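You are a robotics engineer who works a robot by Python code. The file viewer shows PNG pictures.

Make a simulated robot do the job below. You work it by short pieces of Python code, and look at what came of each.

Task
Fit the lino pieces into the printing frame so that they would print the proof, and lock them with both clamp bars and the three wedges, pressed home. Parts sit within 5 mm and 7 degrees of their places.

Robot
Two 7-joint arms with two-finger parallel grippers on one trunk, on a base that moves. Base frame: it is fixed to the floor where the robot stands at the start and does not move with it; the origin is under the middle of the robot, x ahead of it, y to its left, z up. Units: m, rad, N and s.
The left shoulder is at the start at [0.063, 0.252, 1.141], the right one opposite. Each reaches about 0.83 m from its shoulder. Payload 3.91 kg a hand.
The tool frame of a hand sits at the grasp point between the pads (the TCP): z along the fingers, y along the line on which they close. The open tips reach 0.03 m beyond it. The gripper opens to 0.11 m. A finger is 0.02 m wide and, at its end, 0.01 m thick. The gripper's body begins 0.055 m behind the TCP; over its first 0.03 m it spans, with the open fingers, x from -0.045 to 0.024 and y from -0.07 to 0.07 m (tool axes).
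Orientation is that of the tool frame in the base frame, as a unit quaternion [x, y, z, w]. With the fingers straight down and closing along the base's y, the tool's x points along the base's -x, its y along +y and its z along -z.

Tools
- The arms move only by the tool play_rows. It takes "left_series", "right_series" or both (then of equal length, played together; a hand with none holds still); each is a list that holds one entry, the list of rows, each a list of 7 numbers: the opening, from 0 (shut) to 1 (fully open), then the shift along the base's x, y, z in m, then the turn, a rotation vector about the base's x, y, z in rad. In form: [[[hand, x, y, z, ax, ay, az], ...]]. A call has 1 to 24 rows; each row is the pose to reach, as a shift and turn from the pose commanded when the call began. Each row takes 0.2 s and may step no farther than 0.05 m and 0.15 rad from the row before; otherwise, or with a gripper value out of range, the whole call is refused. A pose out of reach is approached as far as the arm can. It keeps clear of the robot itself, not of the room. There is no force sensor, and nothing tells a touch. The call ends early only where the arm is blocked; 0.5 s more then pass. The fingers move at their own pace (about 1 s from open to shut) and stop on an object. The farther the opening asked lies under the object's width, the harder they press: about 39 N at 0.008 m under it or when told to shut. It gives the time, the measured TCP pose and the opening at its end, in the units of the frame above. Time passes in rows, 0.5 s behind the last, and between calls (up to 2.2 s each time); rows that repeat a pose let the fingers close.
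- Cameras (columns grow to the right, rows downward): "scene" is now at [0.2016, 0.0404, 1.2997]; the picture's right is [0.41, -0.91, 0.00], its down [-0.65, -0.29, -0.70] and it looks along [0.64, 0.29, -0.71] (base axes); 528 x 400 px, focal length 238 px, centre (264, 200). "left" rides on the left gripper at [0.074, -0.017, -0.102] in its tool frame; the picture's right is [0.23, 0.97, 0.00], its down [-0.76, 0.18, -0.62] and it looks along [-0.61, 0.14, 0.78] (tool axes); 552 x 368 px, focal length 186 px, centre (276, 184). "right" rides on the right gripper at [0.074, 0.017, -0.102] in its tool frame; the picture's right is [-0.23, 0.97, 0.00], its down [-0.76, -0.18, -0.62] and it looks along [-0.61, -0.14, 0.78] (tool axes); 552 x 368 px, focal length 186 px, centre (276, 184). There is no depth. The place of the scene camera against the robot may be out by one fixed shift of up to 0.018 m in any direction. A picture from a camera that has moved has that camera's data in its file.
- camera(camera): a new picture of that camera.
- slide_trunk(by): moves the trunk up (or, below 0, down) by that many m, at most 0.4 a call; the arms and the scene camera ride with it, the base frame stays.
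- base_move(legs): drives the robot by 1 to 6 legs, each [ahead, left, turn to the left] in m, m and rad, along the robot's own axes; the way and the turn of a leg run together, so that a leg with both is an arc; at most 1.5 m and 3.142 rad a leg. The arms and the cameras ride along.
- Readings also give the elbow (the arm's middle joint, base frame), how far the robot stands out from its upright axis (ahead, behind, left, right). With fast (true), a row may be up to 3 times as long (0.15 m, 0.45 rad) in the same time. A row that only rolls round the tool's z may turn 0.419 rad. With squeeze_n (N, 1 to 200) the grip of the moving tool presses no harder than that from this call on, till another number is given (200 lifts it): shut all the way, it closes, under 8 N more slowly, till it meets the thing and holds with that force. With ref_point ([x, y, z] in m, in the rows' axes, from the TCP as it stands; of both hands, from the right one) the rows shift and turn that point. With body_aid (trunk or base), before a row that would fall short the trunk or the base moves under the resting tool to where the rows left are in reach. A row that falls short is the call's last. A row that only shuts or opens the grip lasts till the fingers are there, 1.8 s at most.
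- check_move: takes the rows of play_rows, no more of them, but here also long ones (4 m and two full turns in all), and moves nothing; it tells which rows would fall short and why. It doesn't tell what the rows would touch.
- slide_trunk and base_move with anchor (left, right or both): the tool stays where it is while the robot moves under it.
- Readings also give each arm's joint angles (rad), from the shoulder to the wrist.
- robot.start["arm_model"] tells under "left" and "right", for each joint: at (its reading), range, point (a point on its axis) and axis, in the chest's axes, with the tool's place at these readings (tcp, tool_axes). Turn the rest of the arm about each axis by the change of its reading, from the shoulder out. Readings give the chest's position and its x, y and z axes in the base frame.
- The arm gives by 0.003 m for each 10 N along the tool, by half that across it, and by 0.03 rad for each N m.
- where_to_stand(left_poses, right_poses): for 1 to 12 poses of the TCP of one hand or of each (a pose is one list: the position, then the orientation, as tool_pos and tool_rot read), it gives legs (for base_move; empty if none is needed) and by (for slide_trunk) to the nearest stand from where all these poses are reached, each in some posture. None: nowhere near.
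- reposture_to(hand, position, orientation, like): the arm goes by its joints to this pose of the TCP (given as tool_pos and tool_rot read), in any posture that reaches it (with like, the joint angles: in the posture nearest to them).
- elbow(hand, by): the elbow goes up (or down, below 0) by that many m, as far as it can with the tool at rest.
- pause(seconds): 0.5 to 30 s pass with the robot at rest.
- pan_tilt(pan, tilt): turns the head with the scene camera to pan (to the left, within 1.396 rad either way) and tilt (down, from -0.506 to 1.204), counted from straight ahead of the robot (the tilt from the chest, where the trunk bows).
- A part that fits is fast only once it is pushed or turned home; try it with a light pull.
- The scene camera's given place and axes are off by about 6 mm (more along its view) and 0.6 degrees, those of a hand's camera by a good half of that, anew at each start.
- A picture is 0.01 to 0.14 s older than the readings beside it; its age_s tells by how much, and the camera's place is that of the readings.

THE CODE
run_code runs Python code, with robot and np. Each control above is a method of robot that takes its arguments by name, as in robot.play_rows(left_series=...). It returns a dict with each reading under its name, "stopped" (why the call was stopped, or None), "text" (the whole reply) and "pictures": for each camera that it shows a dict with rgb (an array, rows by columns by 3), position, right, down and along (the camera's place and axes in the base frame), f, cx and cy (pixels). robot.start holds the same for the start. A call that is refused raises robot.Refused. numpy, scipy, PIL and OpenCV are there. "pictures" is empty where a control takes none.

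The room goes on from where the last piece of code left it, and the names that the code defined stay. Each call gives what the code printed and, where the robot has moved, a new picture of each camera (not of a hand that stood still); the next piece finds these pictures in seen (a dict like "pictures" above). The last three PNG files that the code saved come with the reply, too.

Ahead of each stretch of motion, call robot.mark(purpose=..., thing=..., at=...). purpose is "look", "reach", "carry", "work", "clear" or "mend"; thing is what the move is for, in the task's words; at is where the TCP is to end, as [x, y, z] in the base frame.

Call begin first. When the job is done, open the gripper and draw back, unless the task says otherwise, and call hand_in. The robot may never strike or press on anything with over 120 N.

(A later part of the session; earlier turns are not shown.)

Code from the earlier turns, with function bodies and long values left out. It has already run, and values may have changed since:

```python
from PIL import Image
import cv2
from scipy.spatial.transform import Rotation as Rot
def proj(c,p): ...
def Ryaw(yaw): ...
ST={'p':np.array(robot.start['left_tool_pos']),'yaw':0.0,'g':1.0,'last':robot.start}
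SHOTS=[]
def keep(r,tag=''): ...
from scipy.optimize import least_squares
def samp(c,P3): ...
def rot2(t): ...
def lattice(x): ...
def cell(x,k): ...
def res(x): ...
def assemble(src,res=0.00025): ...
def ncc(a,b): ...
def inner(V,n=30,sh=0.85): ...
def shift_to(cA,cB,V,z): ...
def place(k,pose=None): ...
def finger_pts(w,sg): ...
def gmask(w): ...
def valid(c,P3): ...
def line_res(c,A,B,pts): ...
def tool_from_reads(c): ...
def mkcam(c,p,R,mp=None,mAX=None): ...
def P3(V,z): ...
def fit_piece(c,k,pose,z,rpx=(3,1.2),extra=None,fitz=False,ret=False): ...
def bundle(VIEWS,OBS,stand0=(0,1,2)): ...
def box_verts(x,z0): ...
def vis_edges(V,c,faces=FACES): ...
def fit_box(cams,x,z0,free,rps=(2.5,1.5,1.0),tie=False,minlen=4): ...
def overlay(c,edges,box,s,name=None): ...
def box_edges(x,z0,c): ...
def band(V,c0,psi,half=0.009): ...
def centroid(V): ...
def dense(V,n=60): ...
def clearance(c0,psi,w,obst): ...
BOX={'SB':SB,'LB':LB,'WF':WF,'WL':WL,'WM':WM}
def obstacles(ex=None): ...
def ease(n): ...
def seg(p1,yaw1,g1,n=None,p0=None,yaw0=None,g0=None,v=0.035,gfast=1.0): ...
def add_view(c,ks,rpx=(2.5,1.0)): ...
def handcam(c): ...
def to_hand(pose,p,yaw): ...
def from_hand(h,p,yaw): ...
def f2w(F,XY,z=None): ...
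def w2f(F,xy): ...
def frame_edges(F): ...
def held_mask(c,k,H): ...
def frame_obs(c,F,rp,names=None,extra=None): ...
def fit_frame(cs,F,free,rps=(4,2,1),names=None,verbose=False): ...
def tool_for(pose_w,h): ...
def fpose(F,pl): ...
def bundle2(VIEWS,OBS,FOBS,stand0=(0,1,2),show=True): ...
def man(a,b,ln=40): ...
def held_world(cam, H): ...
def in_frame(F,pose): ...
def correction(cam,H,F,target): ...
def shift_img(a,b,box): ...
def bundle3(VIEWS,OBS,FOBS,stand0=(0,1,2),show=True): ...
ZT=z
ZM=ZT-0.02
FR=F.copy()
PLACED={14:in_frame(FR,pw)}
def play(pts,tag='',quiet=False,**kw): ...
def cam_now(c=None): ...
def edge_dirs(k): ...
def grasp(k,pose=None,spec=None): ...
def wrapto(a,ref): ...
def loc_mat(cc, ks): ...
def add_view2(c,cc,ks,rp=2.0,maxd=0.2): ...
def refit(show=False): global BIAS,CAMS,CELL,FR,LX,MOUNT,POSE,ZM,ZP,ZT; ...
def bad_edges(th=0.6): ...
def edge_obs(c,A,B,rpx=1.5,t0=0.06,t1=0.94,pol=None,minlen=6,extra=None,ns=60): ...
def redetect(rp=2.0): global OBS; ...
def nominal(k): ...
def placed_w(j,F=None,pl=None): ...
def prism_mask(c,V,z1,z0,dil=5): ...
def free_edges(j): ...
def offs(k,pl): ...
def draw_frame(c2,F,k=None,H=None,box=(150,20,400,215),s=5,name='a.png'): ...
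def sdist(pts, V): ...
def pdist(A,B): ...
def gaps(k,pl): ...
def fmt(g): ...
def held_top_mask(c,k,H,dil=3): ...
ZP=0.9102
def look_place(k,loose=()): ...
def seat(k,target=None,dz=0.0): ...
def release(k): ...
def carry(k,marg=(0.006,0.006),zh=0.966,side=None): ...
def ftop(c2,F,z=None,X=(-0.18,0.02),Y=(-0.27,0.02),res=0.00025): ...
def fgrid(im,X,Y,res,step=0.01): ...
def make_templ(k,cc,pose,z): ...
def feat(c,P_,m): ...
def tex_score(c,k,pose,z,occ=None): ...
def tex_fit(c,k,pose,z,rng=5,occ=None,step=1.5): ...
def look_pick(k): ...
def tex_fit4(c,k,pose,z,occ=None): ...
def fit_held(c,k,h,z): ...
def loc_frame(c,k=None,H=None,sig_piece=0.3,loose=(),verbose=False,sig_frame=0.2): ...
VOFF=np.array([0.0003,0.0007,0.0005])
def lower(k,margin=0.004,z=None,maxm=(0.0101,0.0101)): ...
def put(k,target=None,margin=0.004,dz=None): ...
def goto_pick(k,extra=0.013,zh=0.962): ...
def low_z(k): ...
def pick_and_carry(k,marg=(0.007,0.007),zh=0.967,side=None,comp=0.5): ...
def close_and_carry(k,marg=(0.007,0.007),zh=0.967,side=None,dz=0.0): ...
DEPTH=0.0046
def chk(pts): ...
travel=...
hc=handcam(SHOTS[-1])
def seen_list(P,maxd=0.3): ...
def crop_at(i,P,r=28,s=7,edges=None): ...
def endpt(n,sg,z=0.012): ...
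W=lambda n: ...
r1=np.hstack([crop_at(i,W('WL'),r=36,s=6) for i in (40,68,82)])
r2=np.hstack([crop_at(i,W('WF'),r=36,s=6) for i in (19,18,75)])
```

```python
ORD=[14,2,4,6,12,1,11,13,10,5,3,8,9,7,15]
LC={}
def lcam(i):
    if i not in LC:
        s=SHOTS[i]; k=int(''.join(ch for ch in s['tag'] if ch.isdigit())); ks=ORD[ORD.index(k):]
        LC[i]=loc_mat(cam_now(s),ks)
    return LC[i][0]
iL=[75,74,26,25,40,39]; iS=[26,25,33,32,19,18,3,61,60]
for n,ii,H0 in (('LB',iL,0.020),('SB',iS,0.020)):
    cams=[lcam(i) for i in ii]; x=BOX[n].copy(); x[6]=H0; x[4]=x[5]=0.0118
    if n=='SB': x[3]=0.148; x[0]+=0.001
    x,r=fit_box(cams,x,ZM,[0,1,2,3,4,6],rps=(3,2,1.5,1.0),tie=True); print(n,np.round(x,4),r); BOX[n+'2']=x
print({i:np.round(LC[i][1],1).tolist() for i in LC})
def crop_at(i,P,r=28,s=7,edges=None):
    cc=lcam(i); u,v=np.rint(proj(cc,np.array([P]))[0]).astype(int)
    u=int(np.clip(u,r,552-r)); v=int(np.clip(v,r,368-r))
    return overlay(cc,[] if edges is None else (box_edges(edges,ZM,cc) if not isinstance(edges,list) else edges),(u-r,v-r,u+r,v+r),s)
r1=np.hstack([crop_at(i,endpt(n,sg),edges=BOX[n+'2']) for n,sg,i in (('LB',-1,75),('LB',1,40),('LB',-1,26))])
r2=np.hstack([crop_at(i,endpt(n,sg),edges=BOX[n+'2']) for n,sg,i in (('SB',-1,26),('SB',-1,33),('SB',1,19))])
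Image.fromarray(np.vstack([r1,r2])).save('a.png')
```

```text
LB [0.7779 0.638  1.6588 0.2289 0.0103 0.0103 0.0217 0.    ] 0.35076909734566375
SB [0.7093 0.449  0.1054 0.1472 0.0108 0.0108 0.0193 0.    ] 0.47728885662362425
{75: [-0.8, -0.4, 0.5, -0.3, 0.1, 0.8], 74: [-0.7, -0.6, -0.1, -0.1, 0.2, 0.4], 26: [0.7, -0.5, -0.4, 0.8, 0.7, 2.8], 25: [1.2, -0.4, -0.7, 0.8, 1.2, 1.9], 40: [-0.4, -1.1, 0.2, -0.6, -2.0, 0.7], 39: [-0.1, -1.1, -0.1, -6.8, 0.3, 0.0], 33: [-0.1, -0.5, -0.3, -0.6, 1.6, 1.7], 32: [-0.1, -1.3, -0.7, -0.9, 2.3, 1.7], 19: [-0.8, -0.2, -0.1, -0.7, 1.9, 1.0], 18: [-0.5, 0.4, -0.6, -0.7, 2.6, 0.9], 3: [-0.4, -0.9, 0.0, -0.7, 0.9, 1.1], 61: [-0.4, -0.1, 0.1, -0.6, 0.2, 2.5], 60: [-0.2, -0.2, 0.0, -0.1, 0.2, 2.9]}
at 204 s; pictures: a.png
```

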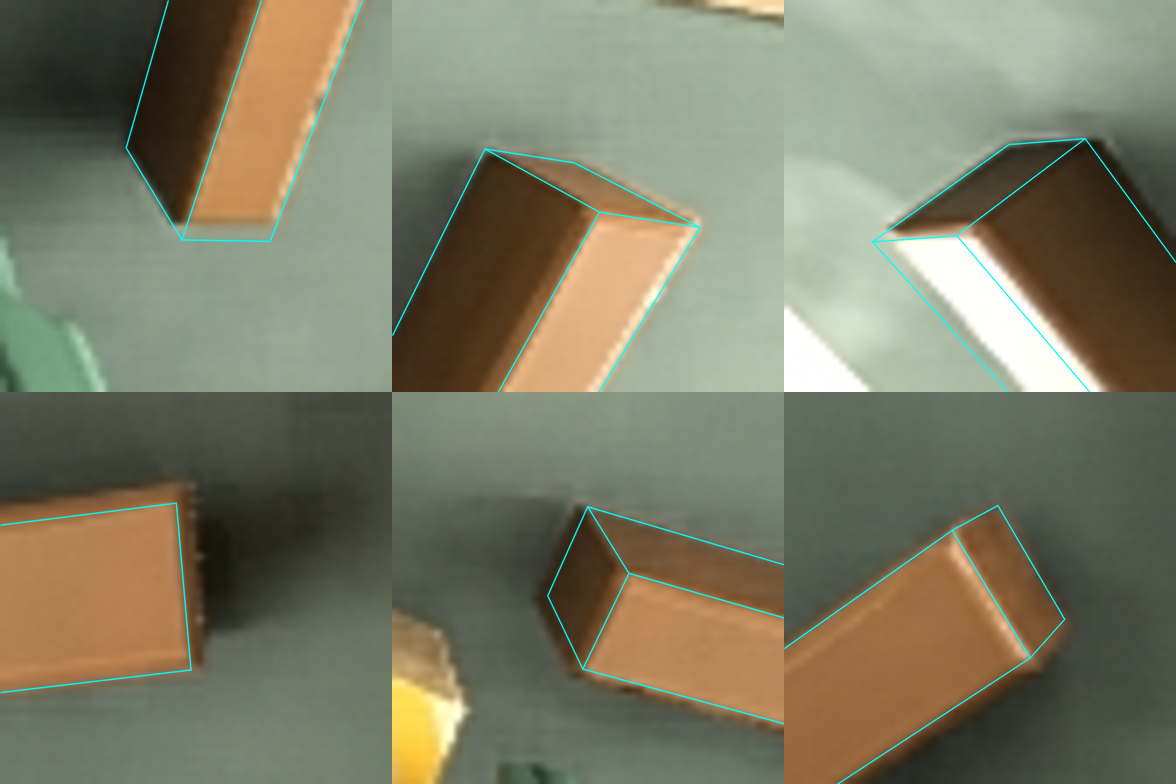

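```python
from scipy.spatial import ConvexHull
def sil_edges(V,r,c):
    # outline of the convex hull of V, grown by r, as 3D segments
    P=V-c['position']; w=P.mean(0); w/=np.linalg.norm(w); a=np.cross(w,[0.3,0.9,0.1]); a/=np.linalg.norm(a); b=np.cross(w,a)
    q=np.c_[P@a,P@b]/(P@w)[:,None]; h=ConvexHull(q).vertices
    return [(int(h[i]),int(h[(i+1)%len(h)])) for i in range(len(h))]
def grown(V,r,c,e):
    A,B=V[e[0]],V[e[1]]; m=np.cross(A-c['position'],B-c['position']); m/=np.linalg.norm(m)
    if m@(V.mean(0)-A)>0: m=-m
    return A+r*m,B+r*m,m
def chroma(col): return (col[...,0]-col[...,1])/(col[...,0]+col[...,1]+20)
def sil_obs(c,V,r,rp,extra=None,thr=0.10,skip=None,bgmax=0.04):
    img=c.get('f32')
    if img is None: img=c['f32']=c['rgb'].astype(np.float32)
    out=[]
    for e in sil_edges(V,r,c):
        if skip and skip(e): continue
        A,B,m=grown(V,r,c,e); Ln=np.linalg.norm(B-A); ns=int(np.clip(Ln/0.001,4,120))
        Pn=A+(B-A)*np.linspace(0.0005/Ln,1-0.0005/Ln,ns)[:,None]; ok=valid(c,Pn); uv=proj(c,Pn)
        if extra is not None: ok&=extra[np.clip(uv[:,1].astype(int),0,367),np.clip(uv[:,0].astype(int),0,551)]==0
        if ok.sum()<3: continue
        uv=uv[ok]; Pn=Pn[ok]; d=uv[-1]-uv[0]; L2=np.linalg.norm(d)
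        if L2<2: continue
        d/=L2; n=np.array([d[1],-d[0]])
        if n@(proj(c,Pn[:1]+m*1e-4)[0]-uv[0])<0: n=-n
        st=0.1; K=int((rp+2.5)/st); t=np.arange(-K,K+1)*st; Q=uv[:,None]+t[None,:,None]*n
        C=cv2.remap(img,(Q[...,0]-0.5).astype(np.float32),(Q[...,1]-0.5).astype(np.float32),cv2.INTER_LINEAR)
        h=chroma(C); pts=[]
        for j in range(len(uv)):
            g=h[j,:-20]-h[j,20:]; g[:15]=-1; g[-15:]=-1; i=int(g.argmax())+10
            if g[i-10]<thr*0.7: continue
            ob=C[j,i-14]; bg=C[j,i+16]
            if chroma(bg)>bgmax or chroma(ob)-chroma(bg)<thr: continue
            wv=np.array([[1,-1,0],[0.5,0.5,-1],[0.3,0.5,0.2]])*np.array([[1.0],[0.4],[0.7]])
            dv=wv@(ob-bg); al=((C[j,i-14:i+17]-bg)@wv.T)@dv/(dv@dv)
            z=np.where((al[:-1]>=0.5)&(al[1:]<0.5))[0]
            if len(z)==0: continue
            z=z[-1]; tt=t[i-14+z]+st*(al[z]-0.5)/(al[z]-al[z+1]); pts.append(uv[j]+tt*n)
        if len(pts)>=max(3,0.3*len(uv)): out.append((e,np.array(pts),min(1.5,L2*len(pts)/len(uv)/20)))
    return out
def sil_res(c,V,r,ob):
    e_=[]
    for e,pts,w in ob:
        A,B,m=grown(V,r,c,e); nn=np.array([m@c['right'],m@c['down'],m@c['along']]); off=m@(A-c['position'])
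        mm=np.cross(A-c['position'],B-c['position']); mm/=np.linalg.norm(mm); mm*=np.sign(mm@m)
        nn=np.array([mm@c['right'],mm@c['down'],mm@c['along']])
        d=((pts[:,0]-c['cx'])*nn[0]+(pts[:,1]-c['cy'])*nn[1]+c['f']*nn[2])/np.hypot(nn[0],nn[1])
        e_.append(d*np.sqrt(w*4/len(pts)))
    return np.concatenate(e_) if e_ else np.zeros(0)
def sil_fit(cams,mk,x0,sc,r,rps=(3,2,1.2),prior=0.03,camsig=0.0,**kw):
    x=np.array(x0,float); sc=np.array(sc,float); n=len(x); dc=np.zeros((len(cams),3))
    for rp in rps:
        sh=lambda c,d:dict(c,position=c['position']+d*1e-3)
        obs=[sil_obs(sh(c,d),mk(x),r,rp,extra=c.get('extra'),**kw) for c,d in zip(cams,dc)]
        def f(z):
            V=mk(np.array(x0)+z[:n]*sc); D=z[n:].reshape(-1,3) if camsig else np.zeros((len(cams),3))
            return np.concatenate([sil_res(sh(c,d),V,r,o) for c,d,o in zip(cams,D,obs)]+[z[:n]*prior]+([z[n:]*0.3/camsig] if camsig else []))
        z0=np.r_[(x-x0)/sc,dc.ravel() if camsig else []]
        s=least_squares(f,z0,loss='soft_l1',f_scale=0.2); x=np.array(x0)+s.x[:n]*sc
        if camsig: dc=s.x[n:].reshape(-1,3)
    cov=np.linalg.pinv(s.jac.T@s.jac); sd=np.sqrt(np.diag(cov))[:n]*0.3*sc
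    return x,sd,obs,[sh(c,d) for c,d in zip(cams,dc)],np.sqrt(2*s.cost/max(1,sum(w*4 for o in obs for e,p,w in o)))
def sil_draw(c,V,r,ob,box,s):
    im=overlay(c,[grown(V,r,c,e)[:2] for e in sil_edges(V,r,c) if min((V[list(e)]-c['position'])@c['along'])>0.005],box,s)
    for e,p,w in ob:
        for q in p: cv2.circle(im,tuple(np.rint((q-box[:2])*s-0.5).astype(int).tolist()),1,(255,0,255),-1)
    return im
RB=0.001
def bar_local(L,W,H,r=RB): return np.array([[sx*(L/2-r),sy*(W/2-r),z] for z in (r,H-r) for sx,sy in((-1,-1),(1,-1),(1,1),(-1,1))])
def put_local(Vl,x,y,t,z): return np.c_[Vl[:,:2]@rot2(t).T+[x,y],Vl[:,2]+z]
mkbar=lambda x:put_local(bar_local(*x[3:6]),x[0],x[1],x[2],ZM)
BAR={}; ims=[]
for n,ii,L0,sel in (('LB',iL,0.228,((-1,0),(1,4),(-1,2))),('SB',iS,0.148,((-1,0),(-1,2),(1,4)))):
    b=BOX[n+'2']; x,sd,obs,cs,rms=sil_fit([lcam(i) for i in ii],mkbar,[*b[:3],L0,0.012,0.02],[1e-3,1e-3,.01,1e-3,1e-3,1e-3],RB,camsig=0.4)
    print(n,np.round(x,4),np.round(sd*1000,2),rms); BAR[n]=x; row=[]
    for sg,j in sel:
        u,v=np.rint(proj(cs[j],np.array([endpt(n,sg)]))[0]).astype(int); row.append(sil_draw(cs[j],mkbar(x),RB,obs[j],(u-28,v-28,u+28,v+28),7))
    ims.append(np.hstack(row))
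Image.fromarray(np.vstack(ims)).save('a.png')
```

```text
LB [0.7783 0.6382 1.6556 0.2284 0.0125 0.0198] [0.32 0.26 1.38 0.51 0.21 0.34] 0.17332893724039553
SB [0.7087 0.4486 0.1058 0.1484 0.0121 0.0205] [0.26 0.17 0.42 0.35 0.05 0.14] 0.1981936457535929
at 204 s; pictures: a.png
```

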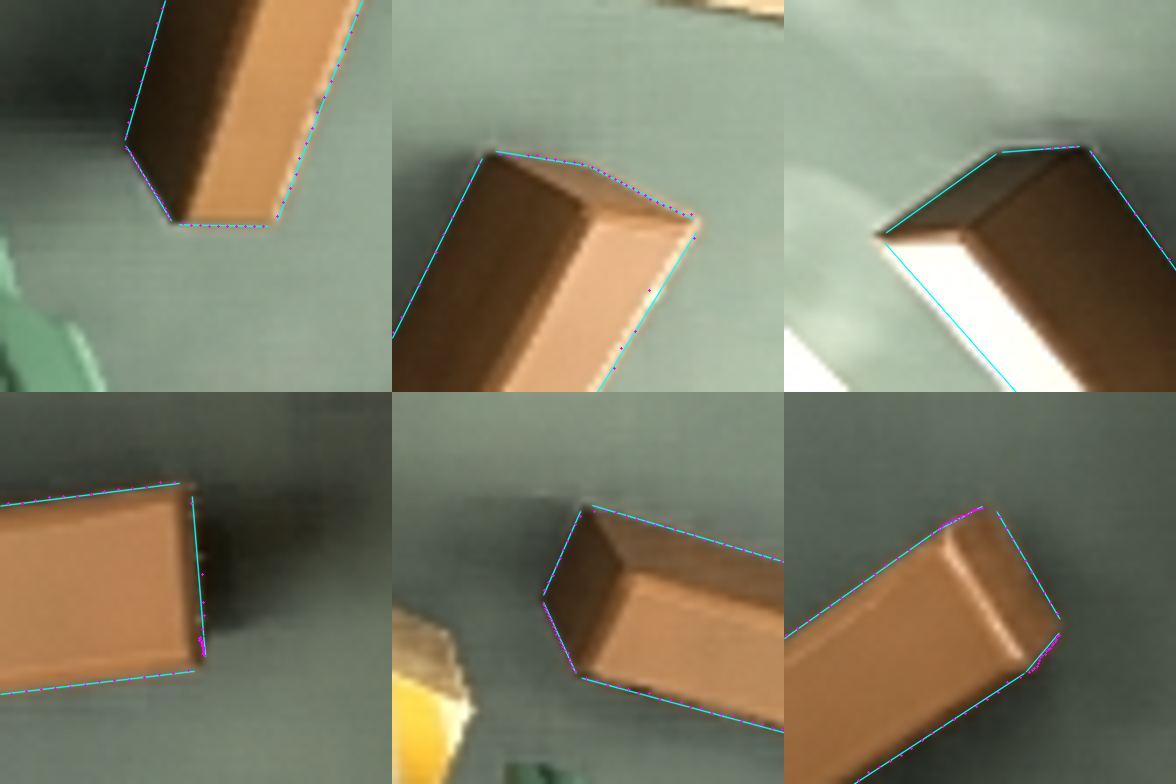

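```python
RW=0.0008
def wedge_local(L,W,H,h1,Lb,Wb,r=RW):
    q=((-1,-1),(1,-1),(1,1),(-1,1))
    return np.array([[sx*(l/2-r),sy*(w/2-r),z] for l,w,z in((Lb,Wb,r),(L,W,h1),(L,W,H-r)) for sx,sy in q])
mkw=lambda x:put_local(wedge_local(*x[3:9]),x[0],x[1],x[2],ZM)
WED={}; ims=[]
for n,ii in (('WL',[40,68,82,39,67,81]),('WF',[19,75,18,74,33,32])):
    b=BOX[n]; x,sd,obs,cs,rms=sil_fit([lcam(i) for i in ii],mkw,[*b[:3],0.030,0.012,0.032,0.009,0.026,0.008],[1e-3,1e-3,.02]+[1e-3]*6,RW,camsig=0.4,prior=0.1)
    print(n,np.round(x,4),np.round(sd*1000,2),rms); WED[n]=x; row=[]
    for j in range(3):
        u,v=np.rint(proj(cs[j],np.array([np.r_[x[:2],ZM+0.017]]))[0]).astype(int); v=max(v,36); row.append(sil_draw(cs[j],mkw(x),RW,obs[j],(u-36,v-36,u+36,v+36),6))
    ims.append(np.hstack(row))
Image.fromarray(np.vstack(ims)).save('a.png')
```

```text
WL [ 0.624   0.7133 -0.0039  0.0302  0.0116  0.0336  0.0089  0.0275  0.0077] [0.28 0.26 3.28 0.15 0.1  0.35 0.6  0.39 0.29] 0.23069446962810533
WF [0.8341 0.4626 1.6561 0.0288 0.0119 0.0341 0.0096 0.0273 0.0085] [0.3  0.26 5.12 0.14 0.15 0.59 1.1  0.31 0.66] 0.204418707851209
at 204 s; pictures: a.png
```

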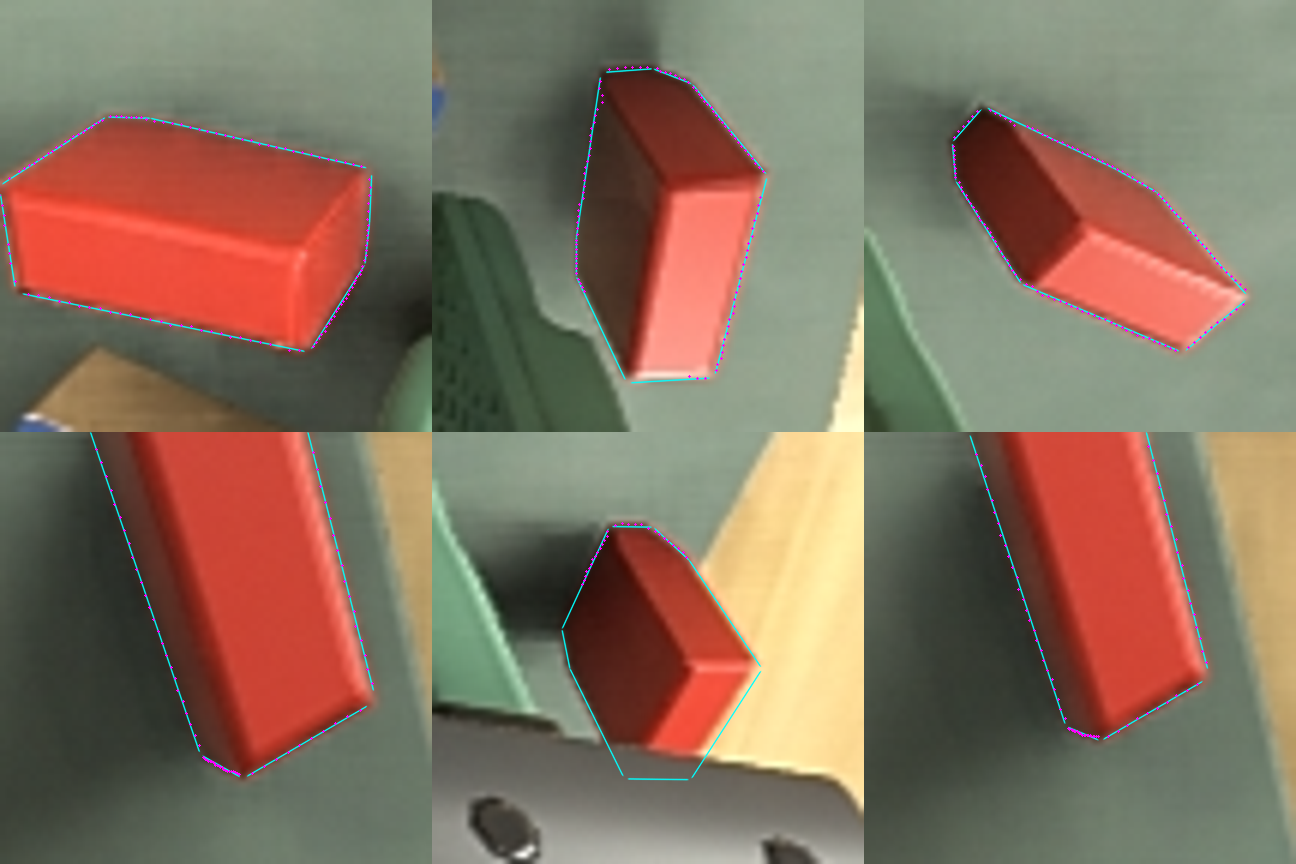

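```python
def RT(yaw,pitch=0.0,roll=0.0): return Rot.from_euler('z',yaw)*Rot.from_euler('y',pitch)*Rot.from_euler('x',roll)*Ryaw(0)
assert (RT(0.7)*Ryaw(0.7).inv()).magnitude()<1e-9
ST['pitch']=0.0; ST['roll']=0.0
def rel_rows(ch):
    R0=RT(ST['yaw'],ST['pitch'],ST['roll'])
    return [[float(np.clip(a[0],0,1)),*map(float,a[1:4]-ST['p']),*map(float,(RT(*a[4:7])*R0.inv()).as_rotvec())] for a in ch]
def pad7(pts): return np.array([list(a)+[0.0]*(7-len(a)) for a in pts],float)
def chk(pts): return robot.check_move(left_series=[rel_rows(pad7(pts))])['text']
def play(pts,tag='',quiet=False,allow_stop=False,**kw):
    pts=pad7(pts); r=None
    n=len(pts); nc=int(np.ceil(n/24)); per=int(np.ceil(n/nc))
    for i in range(0,n,per):
        ch=pts[i:i+per]; rows=rel_rows(ch); assert abs(ch[:,4]-ST['yaw']).max()<2.9
        if n>4:
            t=robot.check_move(left_series=[rows])['text']
            if 'every row is in reach' not in t: raise RuntimeError(t)
        r=robot.play_rows(left_series=[rows],**kw)
        ST['p']=ch[-1][1:4].copy(); ST['yaw'],ST['pitch'],ST['roll']=map(float,ch[-1][4:7]); ST['g']=float(ch[-1][0])
        if r['stopped']:
            keep(r,tag); ST['r']=r; raise RuntimeError('STOPPED '+r['text'])
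    c=keep(r,tag); c['cp']=ST['p'].copy(); c['cyaw']=ST['yaw']; ST['r']=r
    if not quiet:
        e=(Rot.from_quat(c['tq'])*RT(ST['yaw'],ST['pitch'],ST['roll']).inv()).as_rotvec()
        print(tag,'pos',np.round(c['tp'],4),'err mm',np.round((c['tp']-ST['p'])*1000,1),'rot err mrad',np.round(e*1000,1),'w %.4f'%c['w'])
    return r
b=BAR['SB']; NM={'SB':'short clamp bar','LB':'long clamp bar'}
rows=travel([b[0],b[1],0.962],b[2],0.028/0.11); print(np.round(rows,3)); print(chk(rows))
```

```text
[[ 0.499  0.736 -0.038  0.955  0.333]
 [ 0.499  0.736 -0.038  0.976  0.333]
 [ 0.49   0.735 -0.026  0.998  0.328]
 [ 0.47   0.733  0.     1.011  0.315]
 [ 0.441  0.731  0.039  1.015  0.297]
 [ 0.412  0.729  0.077  1.015  0.279]
 [ 0.384  0.727  0.115  1.015  0.261]
 [ 0.355  0.725  0.154  1.015  0.243]
 [ 0.326  0.723  0.192  1.015  0.226]
 [ 0.297  0.721  0.23   1.015  0.208]
 [ 0.268  0.719  0.269  1.015  0.19 ]
 [ 0.255  0.717  0.307  1.015  0.172]
 [ 0.255  0.714  0.345  1.015  0.154]
 [ 0.255  0.712  0.383  1.015  0.136]
 [ 0.255  0.711  0.416  1.011  0.121]
 [ 0.255  0.709  0.437  0.996  0.111]
 [ 0.255  0.709  0.447  0.975  0.107]
 [ 0.255  0.709  0.449  0.962  0.106]]
every row is in reach
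at 204 s; pictures: scene
```

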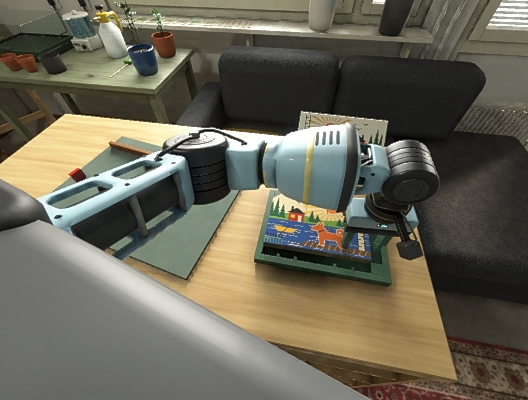

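```python
robot.mark(purpose="reach",thing=NM['SB'],at=[float(b[0]),float(b[1]),float(ZT+0.03-DEPTH)])
play(rows,'hoverSB')
BAR['SB'][3:6]=[0.1484,0.012,0.020]; BAR['LB'][3:6]=[0.2284,0.012,0.020]
def look_bar(n,box=(205,10,345,215),s=5):
    cc=cam_now(); b=BAR[n]; mk=lambda x:put_local(bar_local(*b[3:6]),x[0],x[1],x[2],ZM+x[3])
    x,sd,obs,cs,rms=sil_fit([cc],mk,[*b[:3],0.0],[1e-3,1e-3,.01,2e-4],RB,rps=(5,2.5,1.2),prior=0.15)
    print(n,'moved',np.round((x[:2]-b[:2])*1000,1),round(np.degrees(x[2]-b[2]),2),'dz',round(x[3]*1000,1),'sd',np.round(sd*1000,2),'rms %.2f'%rms)
    Image.fromarray(sil_draw(cc,mk(x),RB,obs[0],box,s)).save('a.png'); return x,cc
xb,ccb=look_bar('SB')
```

```text
hoverSB pos [0.7076 0.4469 0.9637] err mm [-1.1 -1.7  1.7] rot err mrad [-0.1  2.  -3.8] w 0.0281
SB moved [0.3 1.5] -0.1 dz -0.2 sd [0.12 0.1  1.87 0.52] rms 0.32
at 208 s; pictures: scene, left, a.png
```

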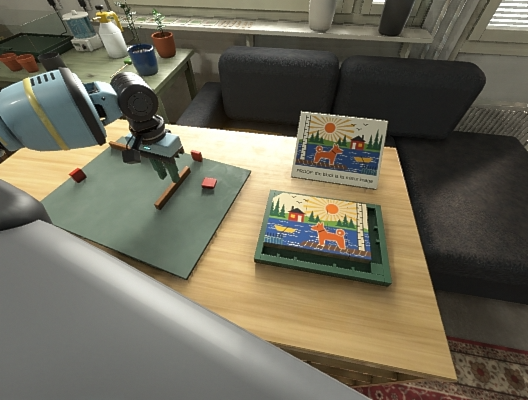

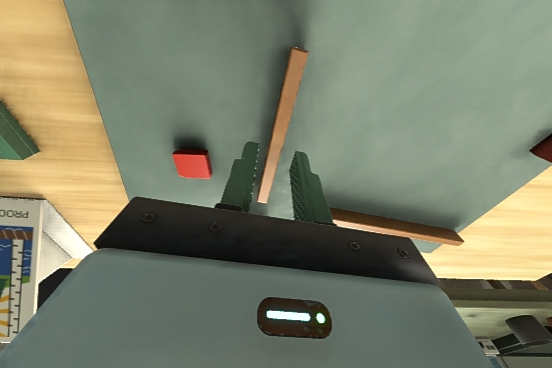

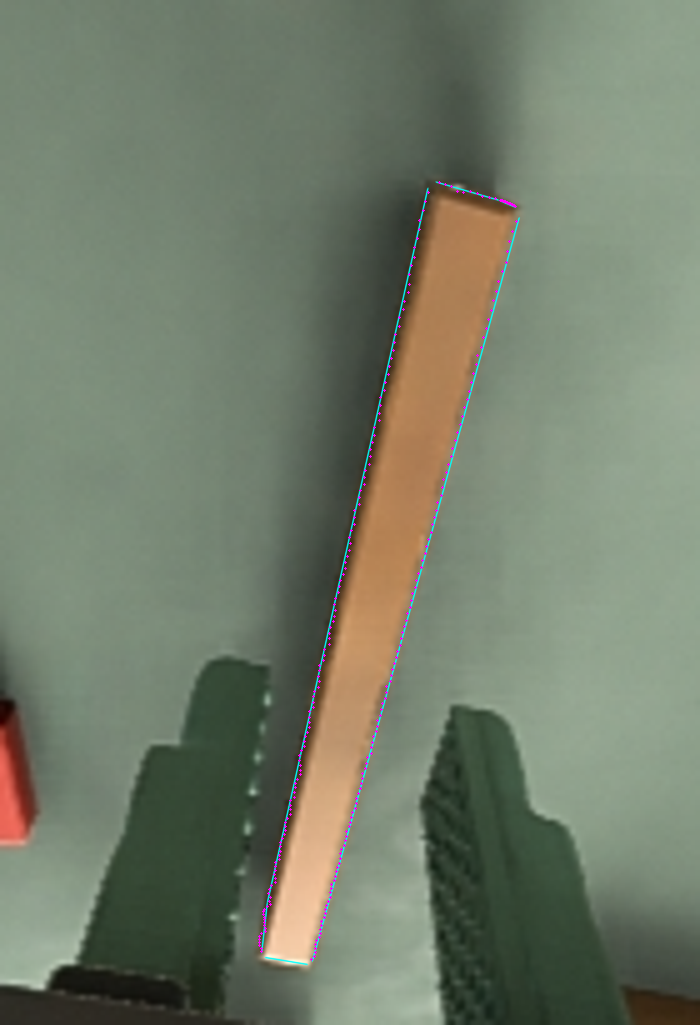

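```python
def hand_pts(Vl,h):
    # h: x,y,z(top of the thing),yaw,pitch,roll in the hand's upright frame; Vl has its top at z=0
    return (Rot.from_euler('z',h[3])*Rot.from_euler('y',h[4])*Rot.from_euler('x',h[5])).apply(Vl)+h[:3]
def bar_top(n,r=RB): return bar_local(*BAR[n][3:6],r=r)-[0,0,BAR[n][5]]
def held_fit(Vl,h0,r,sc=(1e-3,1e-3,1e-3,.01,1e-4,1e-4),c=None,box=(225,5,335,230),s=5,name='a.png',rps=(4,2,1.2),prior=0.1,**kw):
    c=SHOTS[-1] if c is None else c; hc=handcam(c); hc['mask']=cv2.erode(gmask(c['w']-0.001),np.ones((3,3),np.uint8))
    x,sd,obs,cs,rms=sil_fit([hc],lambda h:hand_pts(Vl,h),h0,sc,r,rps=rps,prior=prior,**kw)
    print('in hand: xyz',np.round(x[:3]*1000,1),'ypr deg',np.round(np.degrees(x[3:]),2),'sd',np.round(sd*1000,1),'rms %.2f'%rms,'depth %.1f'%((x[2]+0.03)*1000))
    if name: Image.fromarray(sil_draw(hc,hand_pts(Vl,x),r,obs[0],box,s)).save(name)
    return x
p=np.r_[xb[:2]+0.5*(ST['p'][:2]-ccb['TP'][:2]),ZT+0.03-DEPTH]; yw=xb[2]; go=ST['g']
play([[go,p[0],p[1],p[2]+0.016,yw],[go,p[0],p[1],p[2]+0.005,yw],[go,*p,yw]],'atSB')
h=held_fit(bar_top('SB'),np.array([0,0,-0.0254,0,0,0.0]),RB)
xb2,ccb2=look_bar('SB')
```

```text
atSB pos [0.7097 0.4476 0.9343] err mm [ 0.  -2.7  0. ] rot err mrad [-0.1  2.  -2. ] w 0.0281
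in hand: xyz [ -0.6   2.5 -33.4] ypr deg [ 0.01 -0.    0.  ] sd [0.1 0.2 1.4 1.8 0.3 0.3] rms 0.36 depth -3.4
SB moved [-0.5  1.8] -0.12 dz -5.1 sd [0.1  0.21 1.87 1.43] rms 0.48
at 209 s; pictures: scene, left, a.png
```

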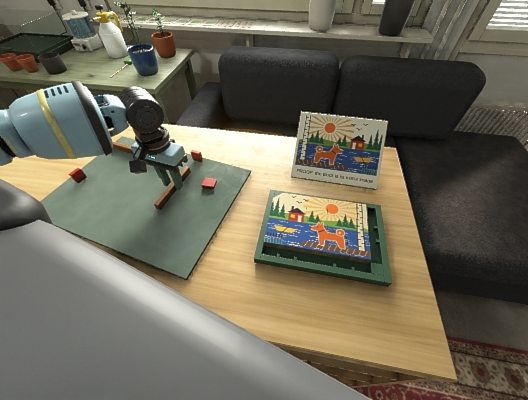

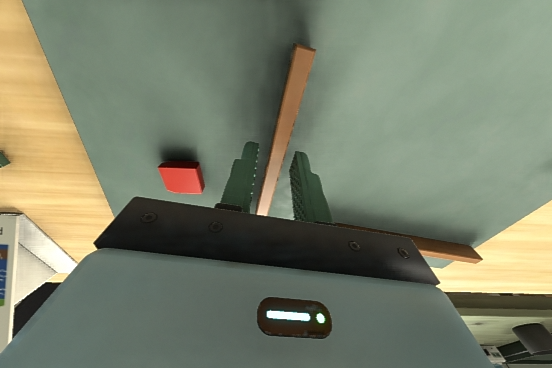

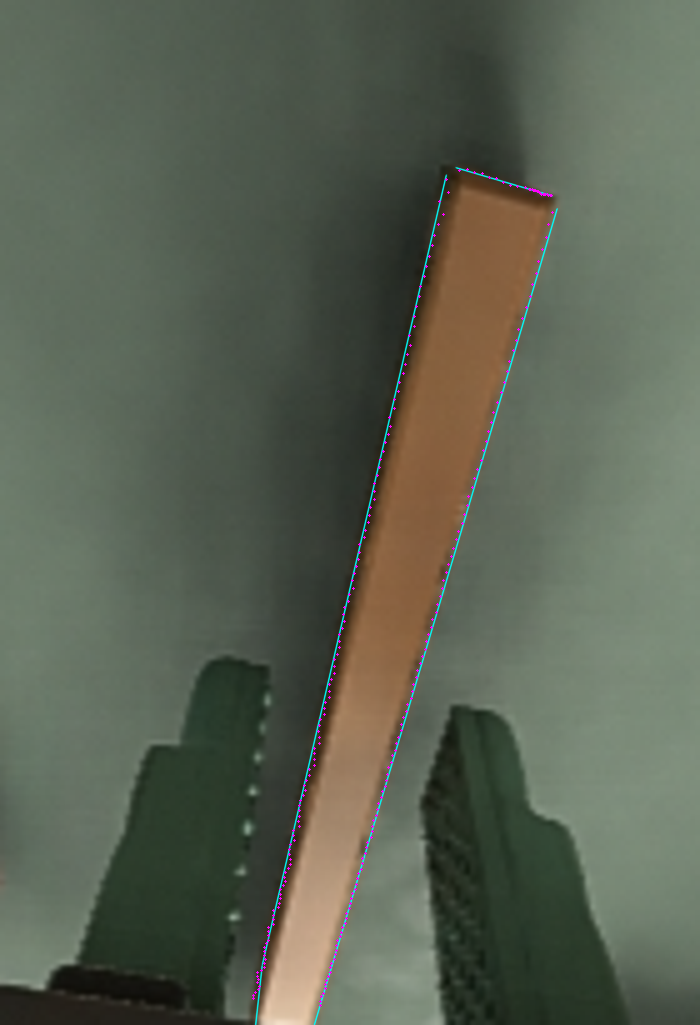

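```python
p=ST['p']+np.r_[rot2(ST['yaw'])@[0,0.0021],0]
play([[0.022/0.11,*p,ST['yaw']],[0,*p,ST['yaw']]],'closedSB',squeeze_n=20)
h=held_fit(bar_top('SB'),np.array([0,0,-0.0255,0,0,0.0]),RB,sc=(1e-3,1e-3,2e-5,.01,1e-4,1e-4))
```

```text
closedSB pos [0.7087 0.4506 0.9334] err mm [-0.7 -1.8 -0.9] rot err mrad [-0.1  2.  -2. ] w 0.0109
in hand: xyz [  0.6   0.2 -25.5] ypr deg [ 0.25 -0.    0.  ] sd [0.1 0.1 0.1 2.7 0.3 0.3] rms 0.50 depth 4.5
at 210 s; pictures: scene, left, a.png
```

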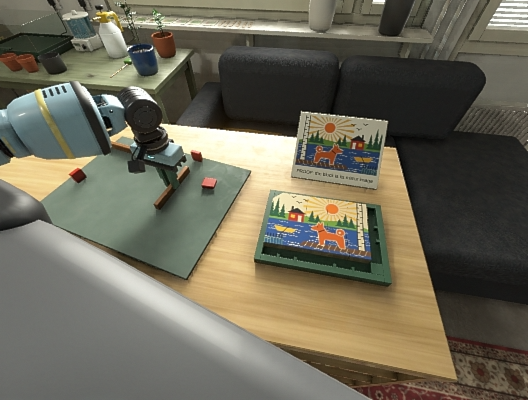

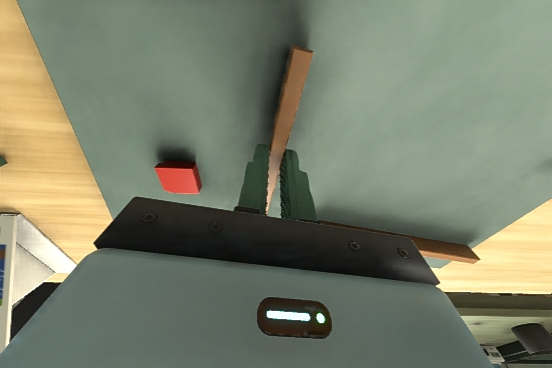

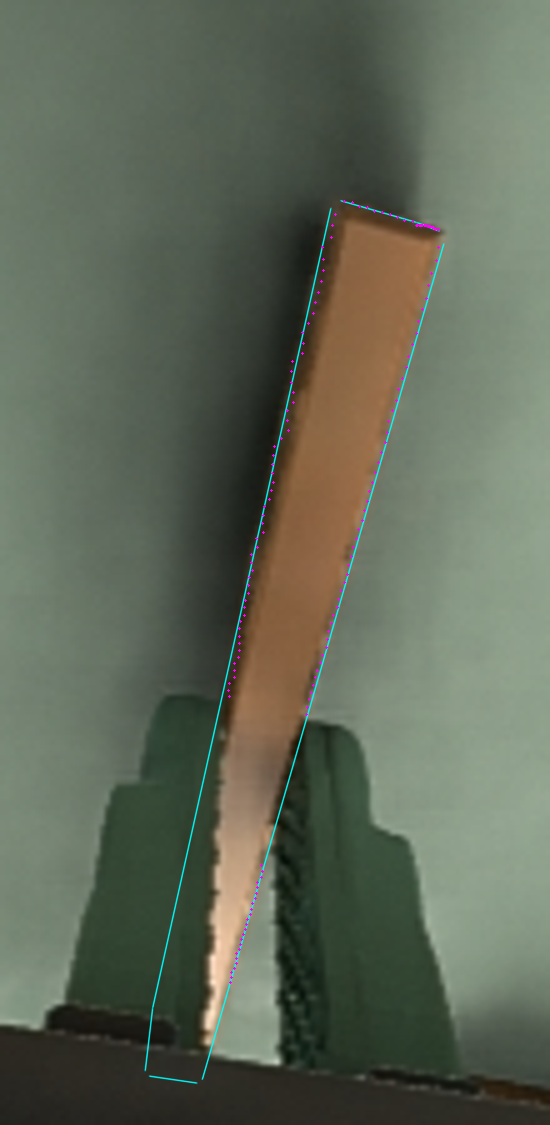

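```python
EZYX=lambda y,p,r:Rot.from_euler('ZYX',[y,p,r])
def tool_for_obj(F,XY,ztop,yawf,h,pitch=0.0,roll=0.0):
    Rt=EZYX(F[2]+yawf,pitch,roll)*EZYX(*h[3:6]).inv()
    return np.r_[f2w(F,np.array(XY,float)),ztop]-Rt.apply(h[:3]),Rt.as_euler('ZYX')
def obj_world(c2,h,Vl):
    return c2['TP']+(c2['TR']*Ryaw(0).inv()).apply(hand_pts(Vl,h))
def to_f3(F,P): return np.c_[w2f(F,P),P[:,2]]
def travelR(p1,e1,g1,**k):
    r=np.array(travel(p1,e1[0],g1,**k)); n=len(r); s=np.clip((np.arange(n)-1)/(n-4),0,1); s=s*s*(3-2*s)
    return np.c_[r,ST['pitch']+(e1[1]-ST['pitch'])*s,ST['roll']+(e1[2]-ST['roll'])*s]
def sharp(n): return bar_top(n,r=0.0)
def look_obj(Vs,h,loose=(),box=(190,15,400,215),s=5,extra_edges=(),name='a.png'):
    c=SHOTS[-1]; Vh=hand_pts(Vs,h); hull=Vh[ConvexHull(Vh[:,:2]).vertices,:2]
    c2,F,PL,seenj=loc_frame(c,None,(None,Vh[:,2].max(),np.ptp(Vh[:,2]),hull),loose=loose); PLACED.update(PL)
    W=obj_world(c2,h,Vs); Q=to_f3(F,W); Ro=(c2['TR']*Ryaw(0).inv())*EZYX(*h[3:6]); e=Ro.as_euler('ZYX'); e[0]-=F[2]
    o=to_f3(F,obj_world(c2,h,np.zeros((1,3))))[0]
    print('held: top centre X %.1f Y %.1f z %.4f'%(o[0]*1000,o[1]*1000,o[2]),'ypr',np.round(np.degrees(e),2))
    print('  foot corners (X,Y,above floor)',[tuple(np.round([q[0]*1000,q[1]*1000,(q[2]-ZP+0.02)*1000],1).tolist()) for q in Q[:4]])
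    print('  pieces',[(j,offs(j,PL[j])) for j in seenj])
    ed=[(a,b) for n,(a,b,_) in frame_edges(F).items() if n[0] in 'oi']+[(W[a],W[b]) for a,b in sil_edges(W,0,c2)]+list(extra_edges)
    ed+=[(f2w(F,np.array(a),0.9004),f2w(F,np.array(b),0.9004)) for a,b in(([-0.15,-0.23],[-0.15,-0.254]),([-0.15,-0.23],[-0.174,-0.23]))]
    ed=[(a,b) for a,b in ed if min((a-c2['position'])@c2['along'],(b-c2['position'])@c2['along'])>0.01]
    overlay(c2,ed,box,s,name); ST['loc']=(c2,F,o,e); return c2,F,o,e
ST['h']=h.copy(); ST['h'][1]=0.0
p1,e1=tool_for_obj(FR,[-0.0725,-0.2378],0.9435,0.0,ST['h'],pitch=np.radians(-2))
robot.mark(purpose="carry",thing=NM['SB'],at=[*map(float,tool_for_obj(FR,[-0.075,-0.2342],0.918,0.0,ST['h'])[0])])
play(travelR(p1,e1,0),'overSB')
h2=held_fit(bar_top('SB'),ST['h'],RB,sc=(1e-3,1e-3,2e-5,.01,1e-4,1e-4),name='b.png')
look_obj(sharp('SB'),ST['h']);
```

```text
overSB pos [ 0.7908 -0.0555  0.9678] err mm [-1.8  0.8 -1.2] rot err mrad [ 1.9 -3.2 -5.3] w 0.0109
in hand: xyz [  0.3  -0.3 -25.5] ypr deg [0.23 0.   0.  ] sd [0.1 0.2 0.1 4.7 0.3 0.3] rms 0.42 depth 4.5
loc: corr [ 0.9 -0.2 -0.3  1.4  0.3 -0.6] frame [-0.04  0.01 -0.01] iR iB  rms 0.22 | edges 11 rms 0.22 | tex [14, 2, 4, 6, 1, 11, 13, 10, 5, 3, 8, 9, 7, 15] rms 0.09
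held: top centre X -73.2 Y -236.4 z 0.9430 ypr [-0.26 -2.19  0.17]
  foot corners (X,Y,above floor) [(-146.6, -242.0, 29.9), (1.7, -242.7, 35.6), (1.7, -230.7, 35.7), (-146.6, -230.0, 30.0)]
  pieces [(1, 'dX -0.7 dY -0.2 rot 0.2'), (2, 'dX -0.3 dY -0.5 rot -1.3'), (3, 'dX -1.5 dY -0.1 rot -0.3'), (4, 'dX -0.5 dY -1.2 rot -0.8'), (5, 'dX -0.5 dY -0.8 rot 0.0'), (6, 'dX -0.0 dY -1.8 rot 0.2'), (7, 'dX -0.9 dY -0.3 rot 0.0'), (8, 'dX -1.2 dY -0.2 rot 0.0'), (9, 'dX -1.0 dY -0.2 rot -0.3'), (10, 'dX 0.1 dY -0.6 rot -0.3'), (11, 'dX -1.0 dY 0.2 rot 0.0'), (13, 'dX -0.6 dY -0.1 rot -0.4'), (14, 'dX -1.1 dY -0.2 rot 0.0'), (15, 'dX -0.8 dY -1.6 rot 0.1')]
at 214 s; pictures: scene, left, b.png, a.png
```

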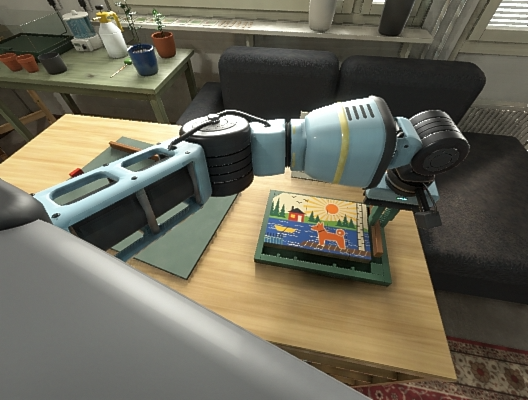

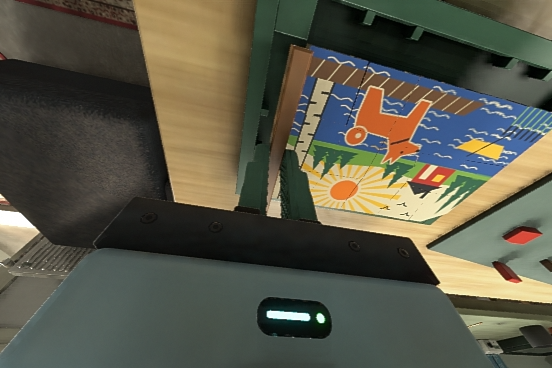

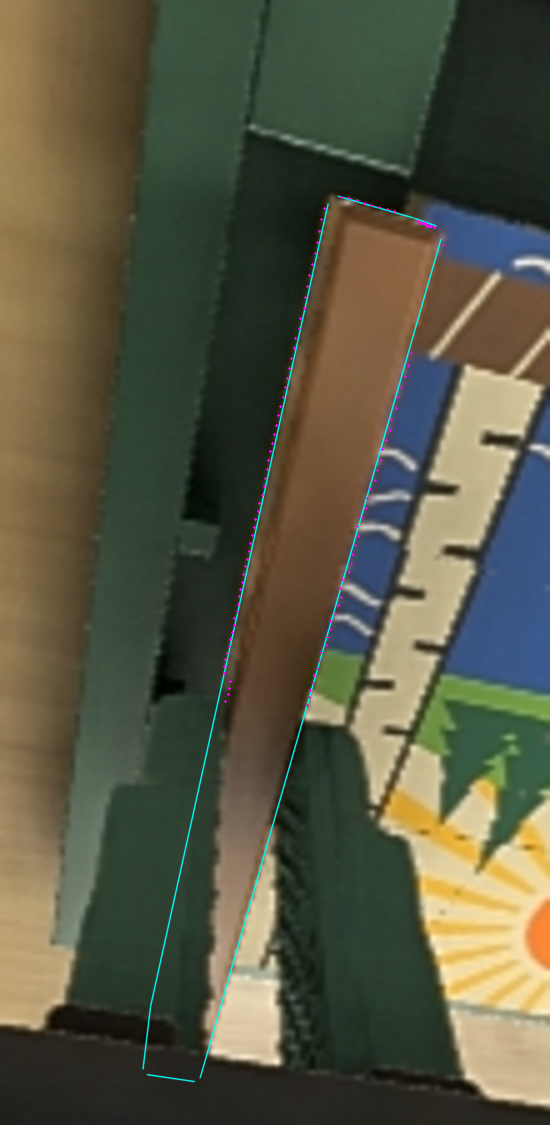

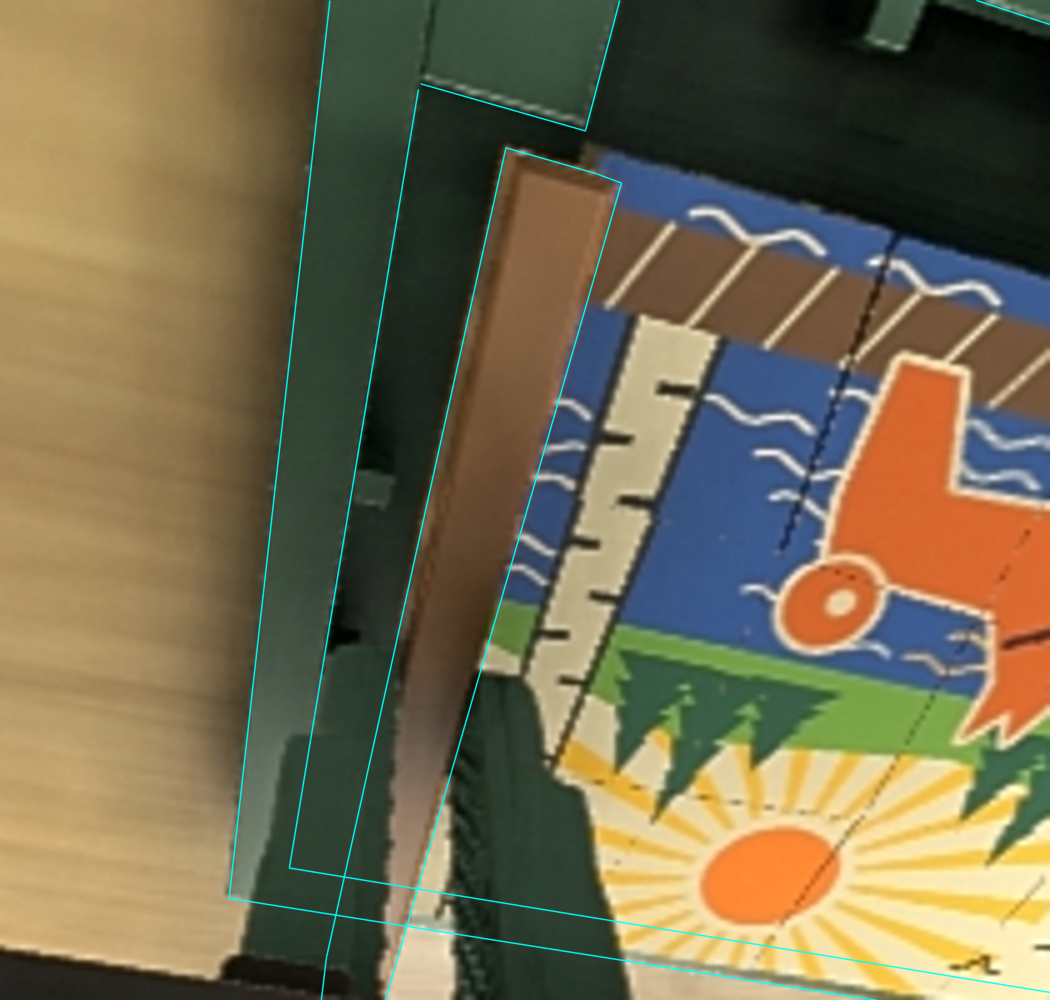

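```python
ST['h'][:2]=[0.0004,-0.00015]
p1,e1=tool_for_obj(FR,[-0.0725,-0.2376],0.9202,0.0,ST['h'],pitch=np.radians(-2)); p1=p1-VOFF
play([[0,p1[0],p1[1],p1[2]+dz,*e1] for dz in (0.015,0.009,0.003,0)],'lowSB')
h2=held_fit(bar_top('SB'),ST['h'],RB,sc=(1e-3,1e-3,2e-5,.01,1e-4,1e-4),name=None)
look_obj(sharp('SB'),ST['h']);
```

```text
lowSB pos [ 0.7925 -0.0546  0.9447] err mm [ 0.1  2.  -0.5] rot err mrad [ 1.6 -1.2 -1.3] w 0.0109
in hand: xyz [  0.3   0.1 -25.5] ypr deg [ 0.67 -0.   -0.  ] sd [0.1 0.2 0.1 4.8 0.3 0.3] rms 0.48 depth 4.5
loc: corr [-0.4 -0.4  0.4  1.7  0.8 -0.8] frame [0.02 0.02 0.08] oR oB iR iB  rms 0.34 | edges 7 rms 0.26 | tex [14, 2, 4, 6, 1, 11, 13, 10, 5, 3, 8, 9, 7, 15] rms 0.06
held: top centre X -73.1 Y -236.2 z 0.9199 ypr [-0.2  -2.12  0.12]
  foot corners (X,Y,above floor) [(-146.5, -241.9, 6.9), (1.8, -242.4, 12.4), (1.8, -230.4, 12.5), (-146.5, -229.9, 7.0)]
  pieces [(1, 'dX -0.7 dY -0.3 rot 0.3'), (2, 'dX -0.3 dY -0.5 rot -1.4'), (3, 'dX -1.5 dY -0.0 rot -0.3'), (4, 'dX -0.5 dY -1.1 rot -0.9'), (5, 'dX -0.5 dY -0.8 rot -0.0'), (6, 'dX -0.1 dY -1.6 rot 0.2'), (7, 'dX -0.8 dY -0.3 rot 0.1'), (8, 'dX -1.3 dY -0.1 rot 0.1'), (9, 'dX -1.0 dY -0.2 rot -0.5'), (10, 'dX 0.1 dY -0.6 rot -0.3'), (11, 'dX -1.0 dY 0.2 rot 0.1'), (13, 'dX -0.6 dY -0.1 rot -0.4'), (14, 'dX -1.6 dY -0.1 rot 0.1'), (15, 'dX -0.7 dY -1.7 rot 0.1')]
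at 216 s; pictures: scene, left, a.png
```

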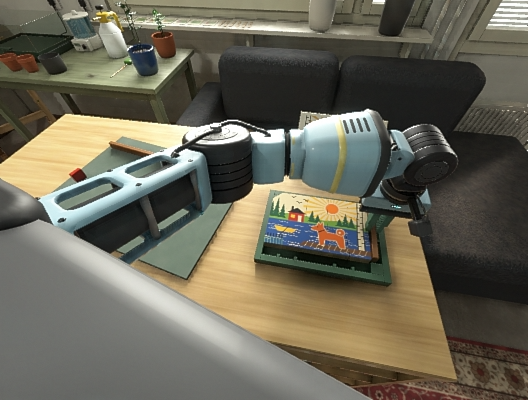

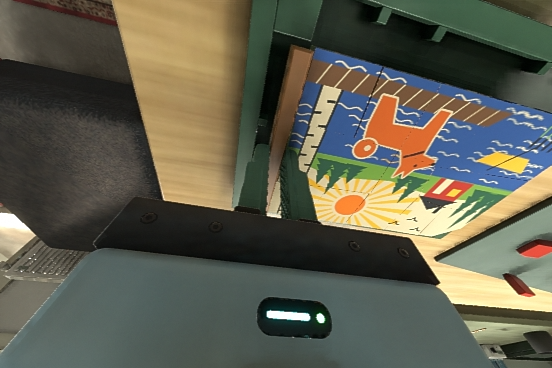

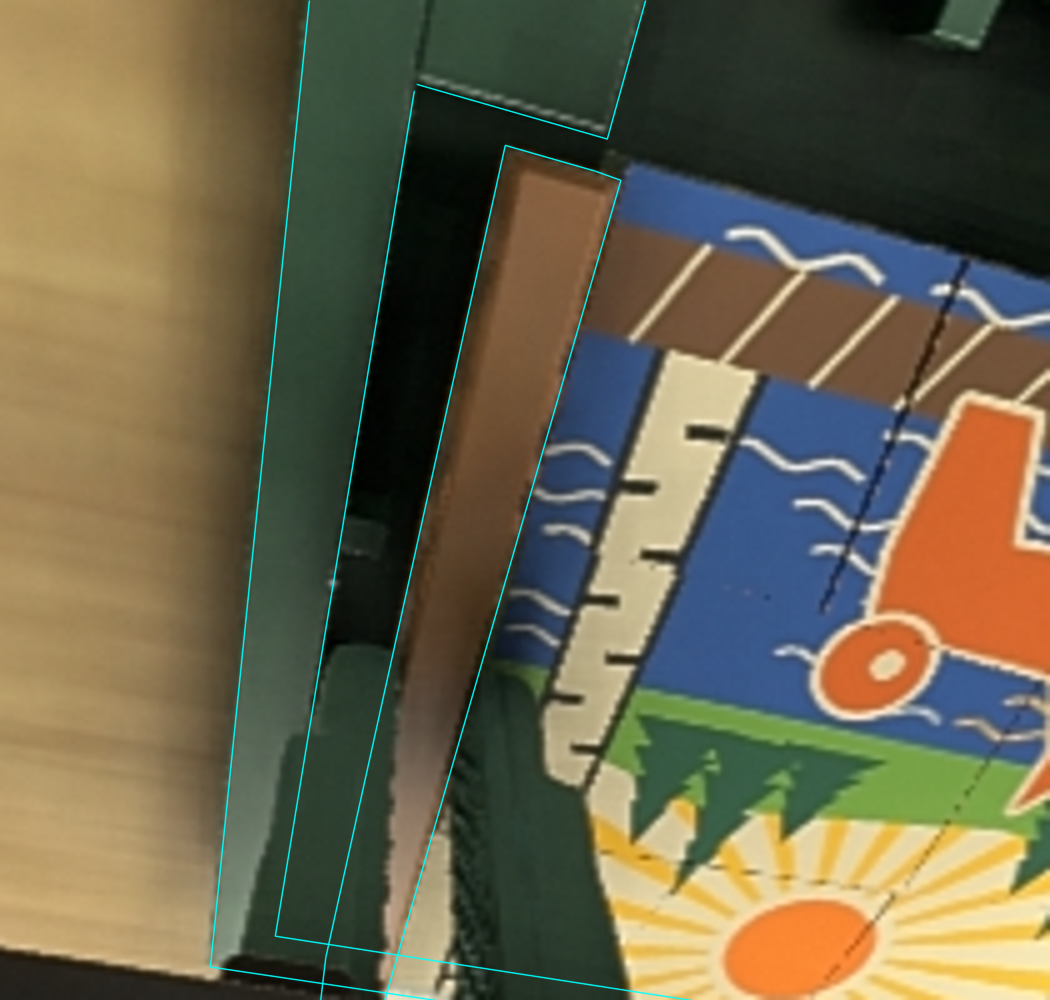

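```python
def cmd_for(XY,ztop,yawf,h,pitch=0.0,roll=0.0,full=False):
    # command that would bring the held thing there, with the offset seen in the last picture taken out
    c2,F=ST['loc'][:2]; p,e=tool_for_obj(F,XY,ztop,yawf,h,pitch,roll)
    en=(c2['TR']*Ryaw(0).inv()).as_euler('ZYX'); e=e.copy(); e[0]=wrapto(e[0],ST['yaw'])+ST['yaw']-wrapto(en[0],ST['yaw'])
    if full: e[1]+=ST['pitch']-en[1]; e[2]+=ST['roll']-en[2]
    return [*(p+ST['p']-c2['TP']),*e]
h=ST['h']
rows=[[0,*cmd_for([-0.0752,-0.2354],0.9199,0,h,np.radians(-2))],[0,*cmd_for([-0.0758,-0.2348],0.9195,0,h,np.radians(-1.6))],[0,*cmd_for([-0.0755,-0.2346],0.9186,0,h,np.radians(-0.6))],[0,*cmd_for([-0.0753,-0.2344],0.9179,0,h,0)]]
play(rows,'seatSB')
h2=held_fit(bar_top('SB'),ST['h'],RB,sc=(1e-3,1e-3,2e-5,.01,1e-4,1e-4),name='b.png')
look_obj(sharp('SB'),ST['h'],loose=[15,5,12]);
```

```text
seatSB pos [ 0.79   -0.0553  0.9435] err mm [-0.7 -0.1  0.3] rot err mrad [2.  0.3 1.4] w 0.0109
in hand: xyz [  0.4   0.2 -25.5] ypr deg [ 0.61  0.   -0.  ] sd [0.1 0.2 0.1 4.9 0.3 0.3] rms 0.51 depth 4.5
loc: corr [ 0.2  0.2 -1.4  2.2  0.5 -0.2] frame [-0.01 -0.01 -0.  ] oR iR iB  rms 0.18 | edges 8 rms 0.23 | tex [14, 2, 4, 6, 1, 11, 13, 10, 5, 3, 8, 9, 7, 15] rms 0.06
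held: top centre X -75.2 Y -235.6 z 0.9174 ypr [ 0.22 -0.13  0.23]
  foot corners (X,Y,above floor) [(-149.4, -241.8, 7.0), (-1.0, -241.3, 7.3), (-1.0, -229.3, 7.4), (-149.4, -229.8, 7.1)]
  pieces [(1, 'dX -0.7 dY -0.3 rot 0.3'), (2, 'dX -0.3 dY -0.4 rot -1.3'), (3, 'dX -1.5 dY -0.1 rot -0.2'), (4, 'dX -0.5 dY -1.1 rot -0.8'), (5, 'dX -0.5 dY -0.8 rot -0.1'), (6, 'dX -0.1 dY -1.6 rot 0.1'), (7, 'dX -0.9 dY -0.3 rot 0.1'), (8, 'dX -1.2 dY -0.2 rot 0.1'), (9, 'dX -1.0 dY -0.2 rot -0.4'), (10, 'dX 0.1 dY -0.6 rot -0.3'), (11, 'dX -1.0 dY 0.1 rot 0.1'), (13, 'dX -0.6 dY -0.1 rot -0.4'), (14, 'dX -1.6 dY -0.2 rot 0.2'), (15, 'dX -0.6 dY -1.7 rot 0.1')]
at 217 s; pictures: scene, b.png, a.png
```

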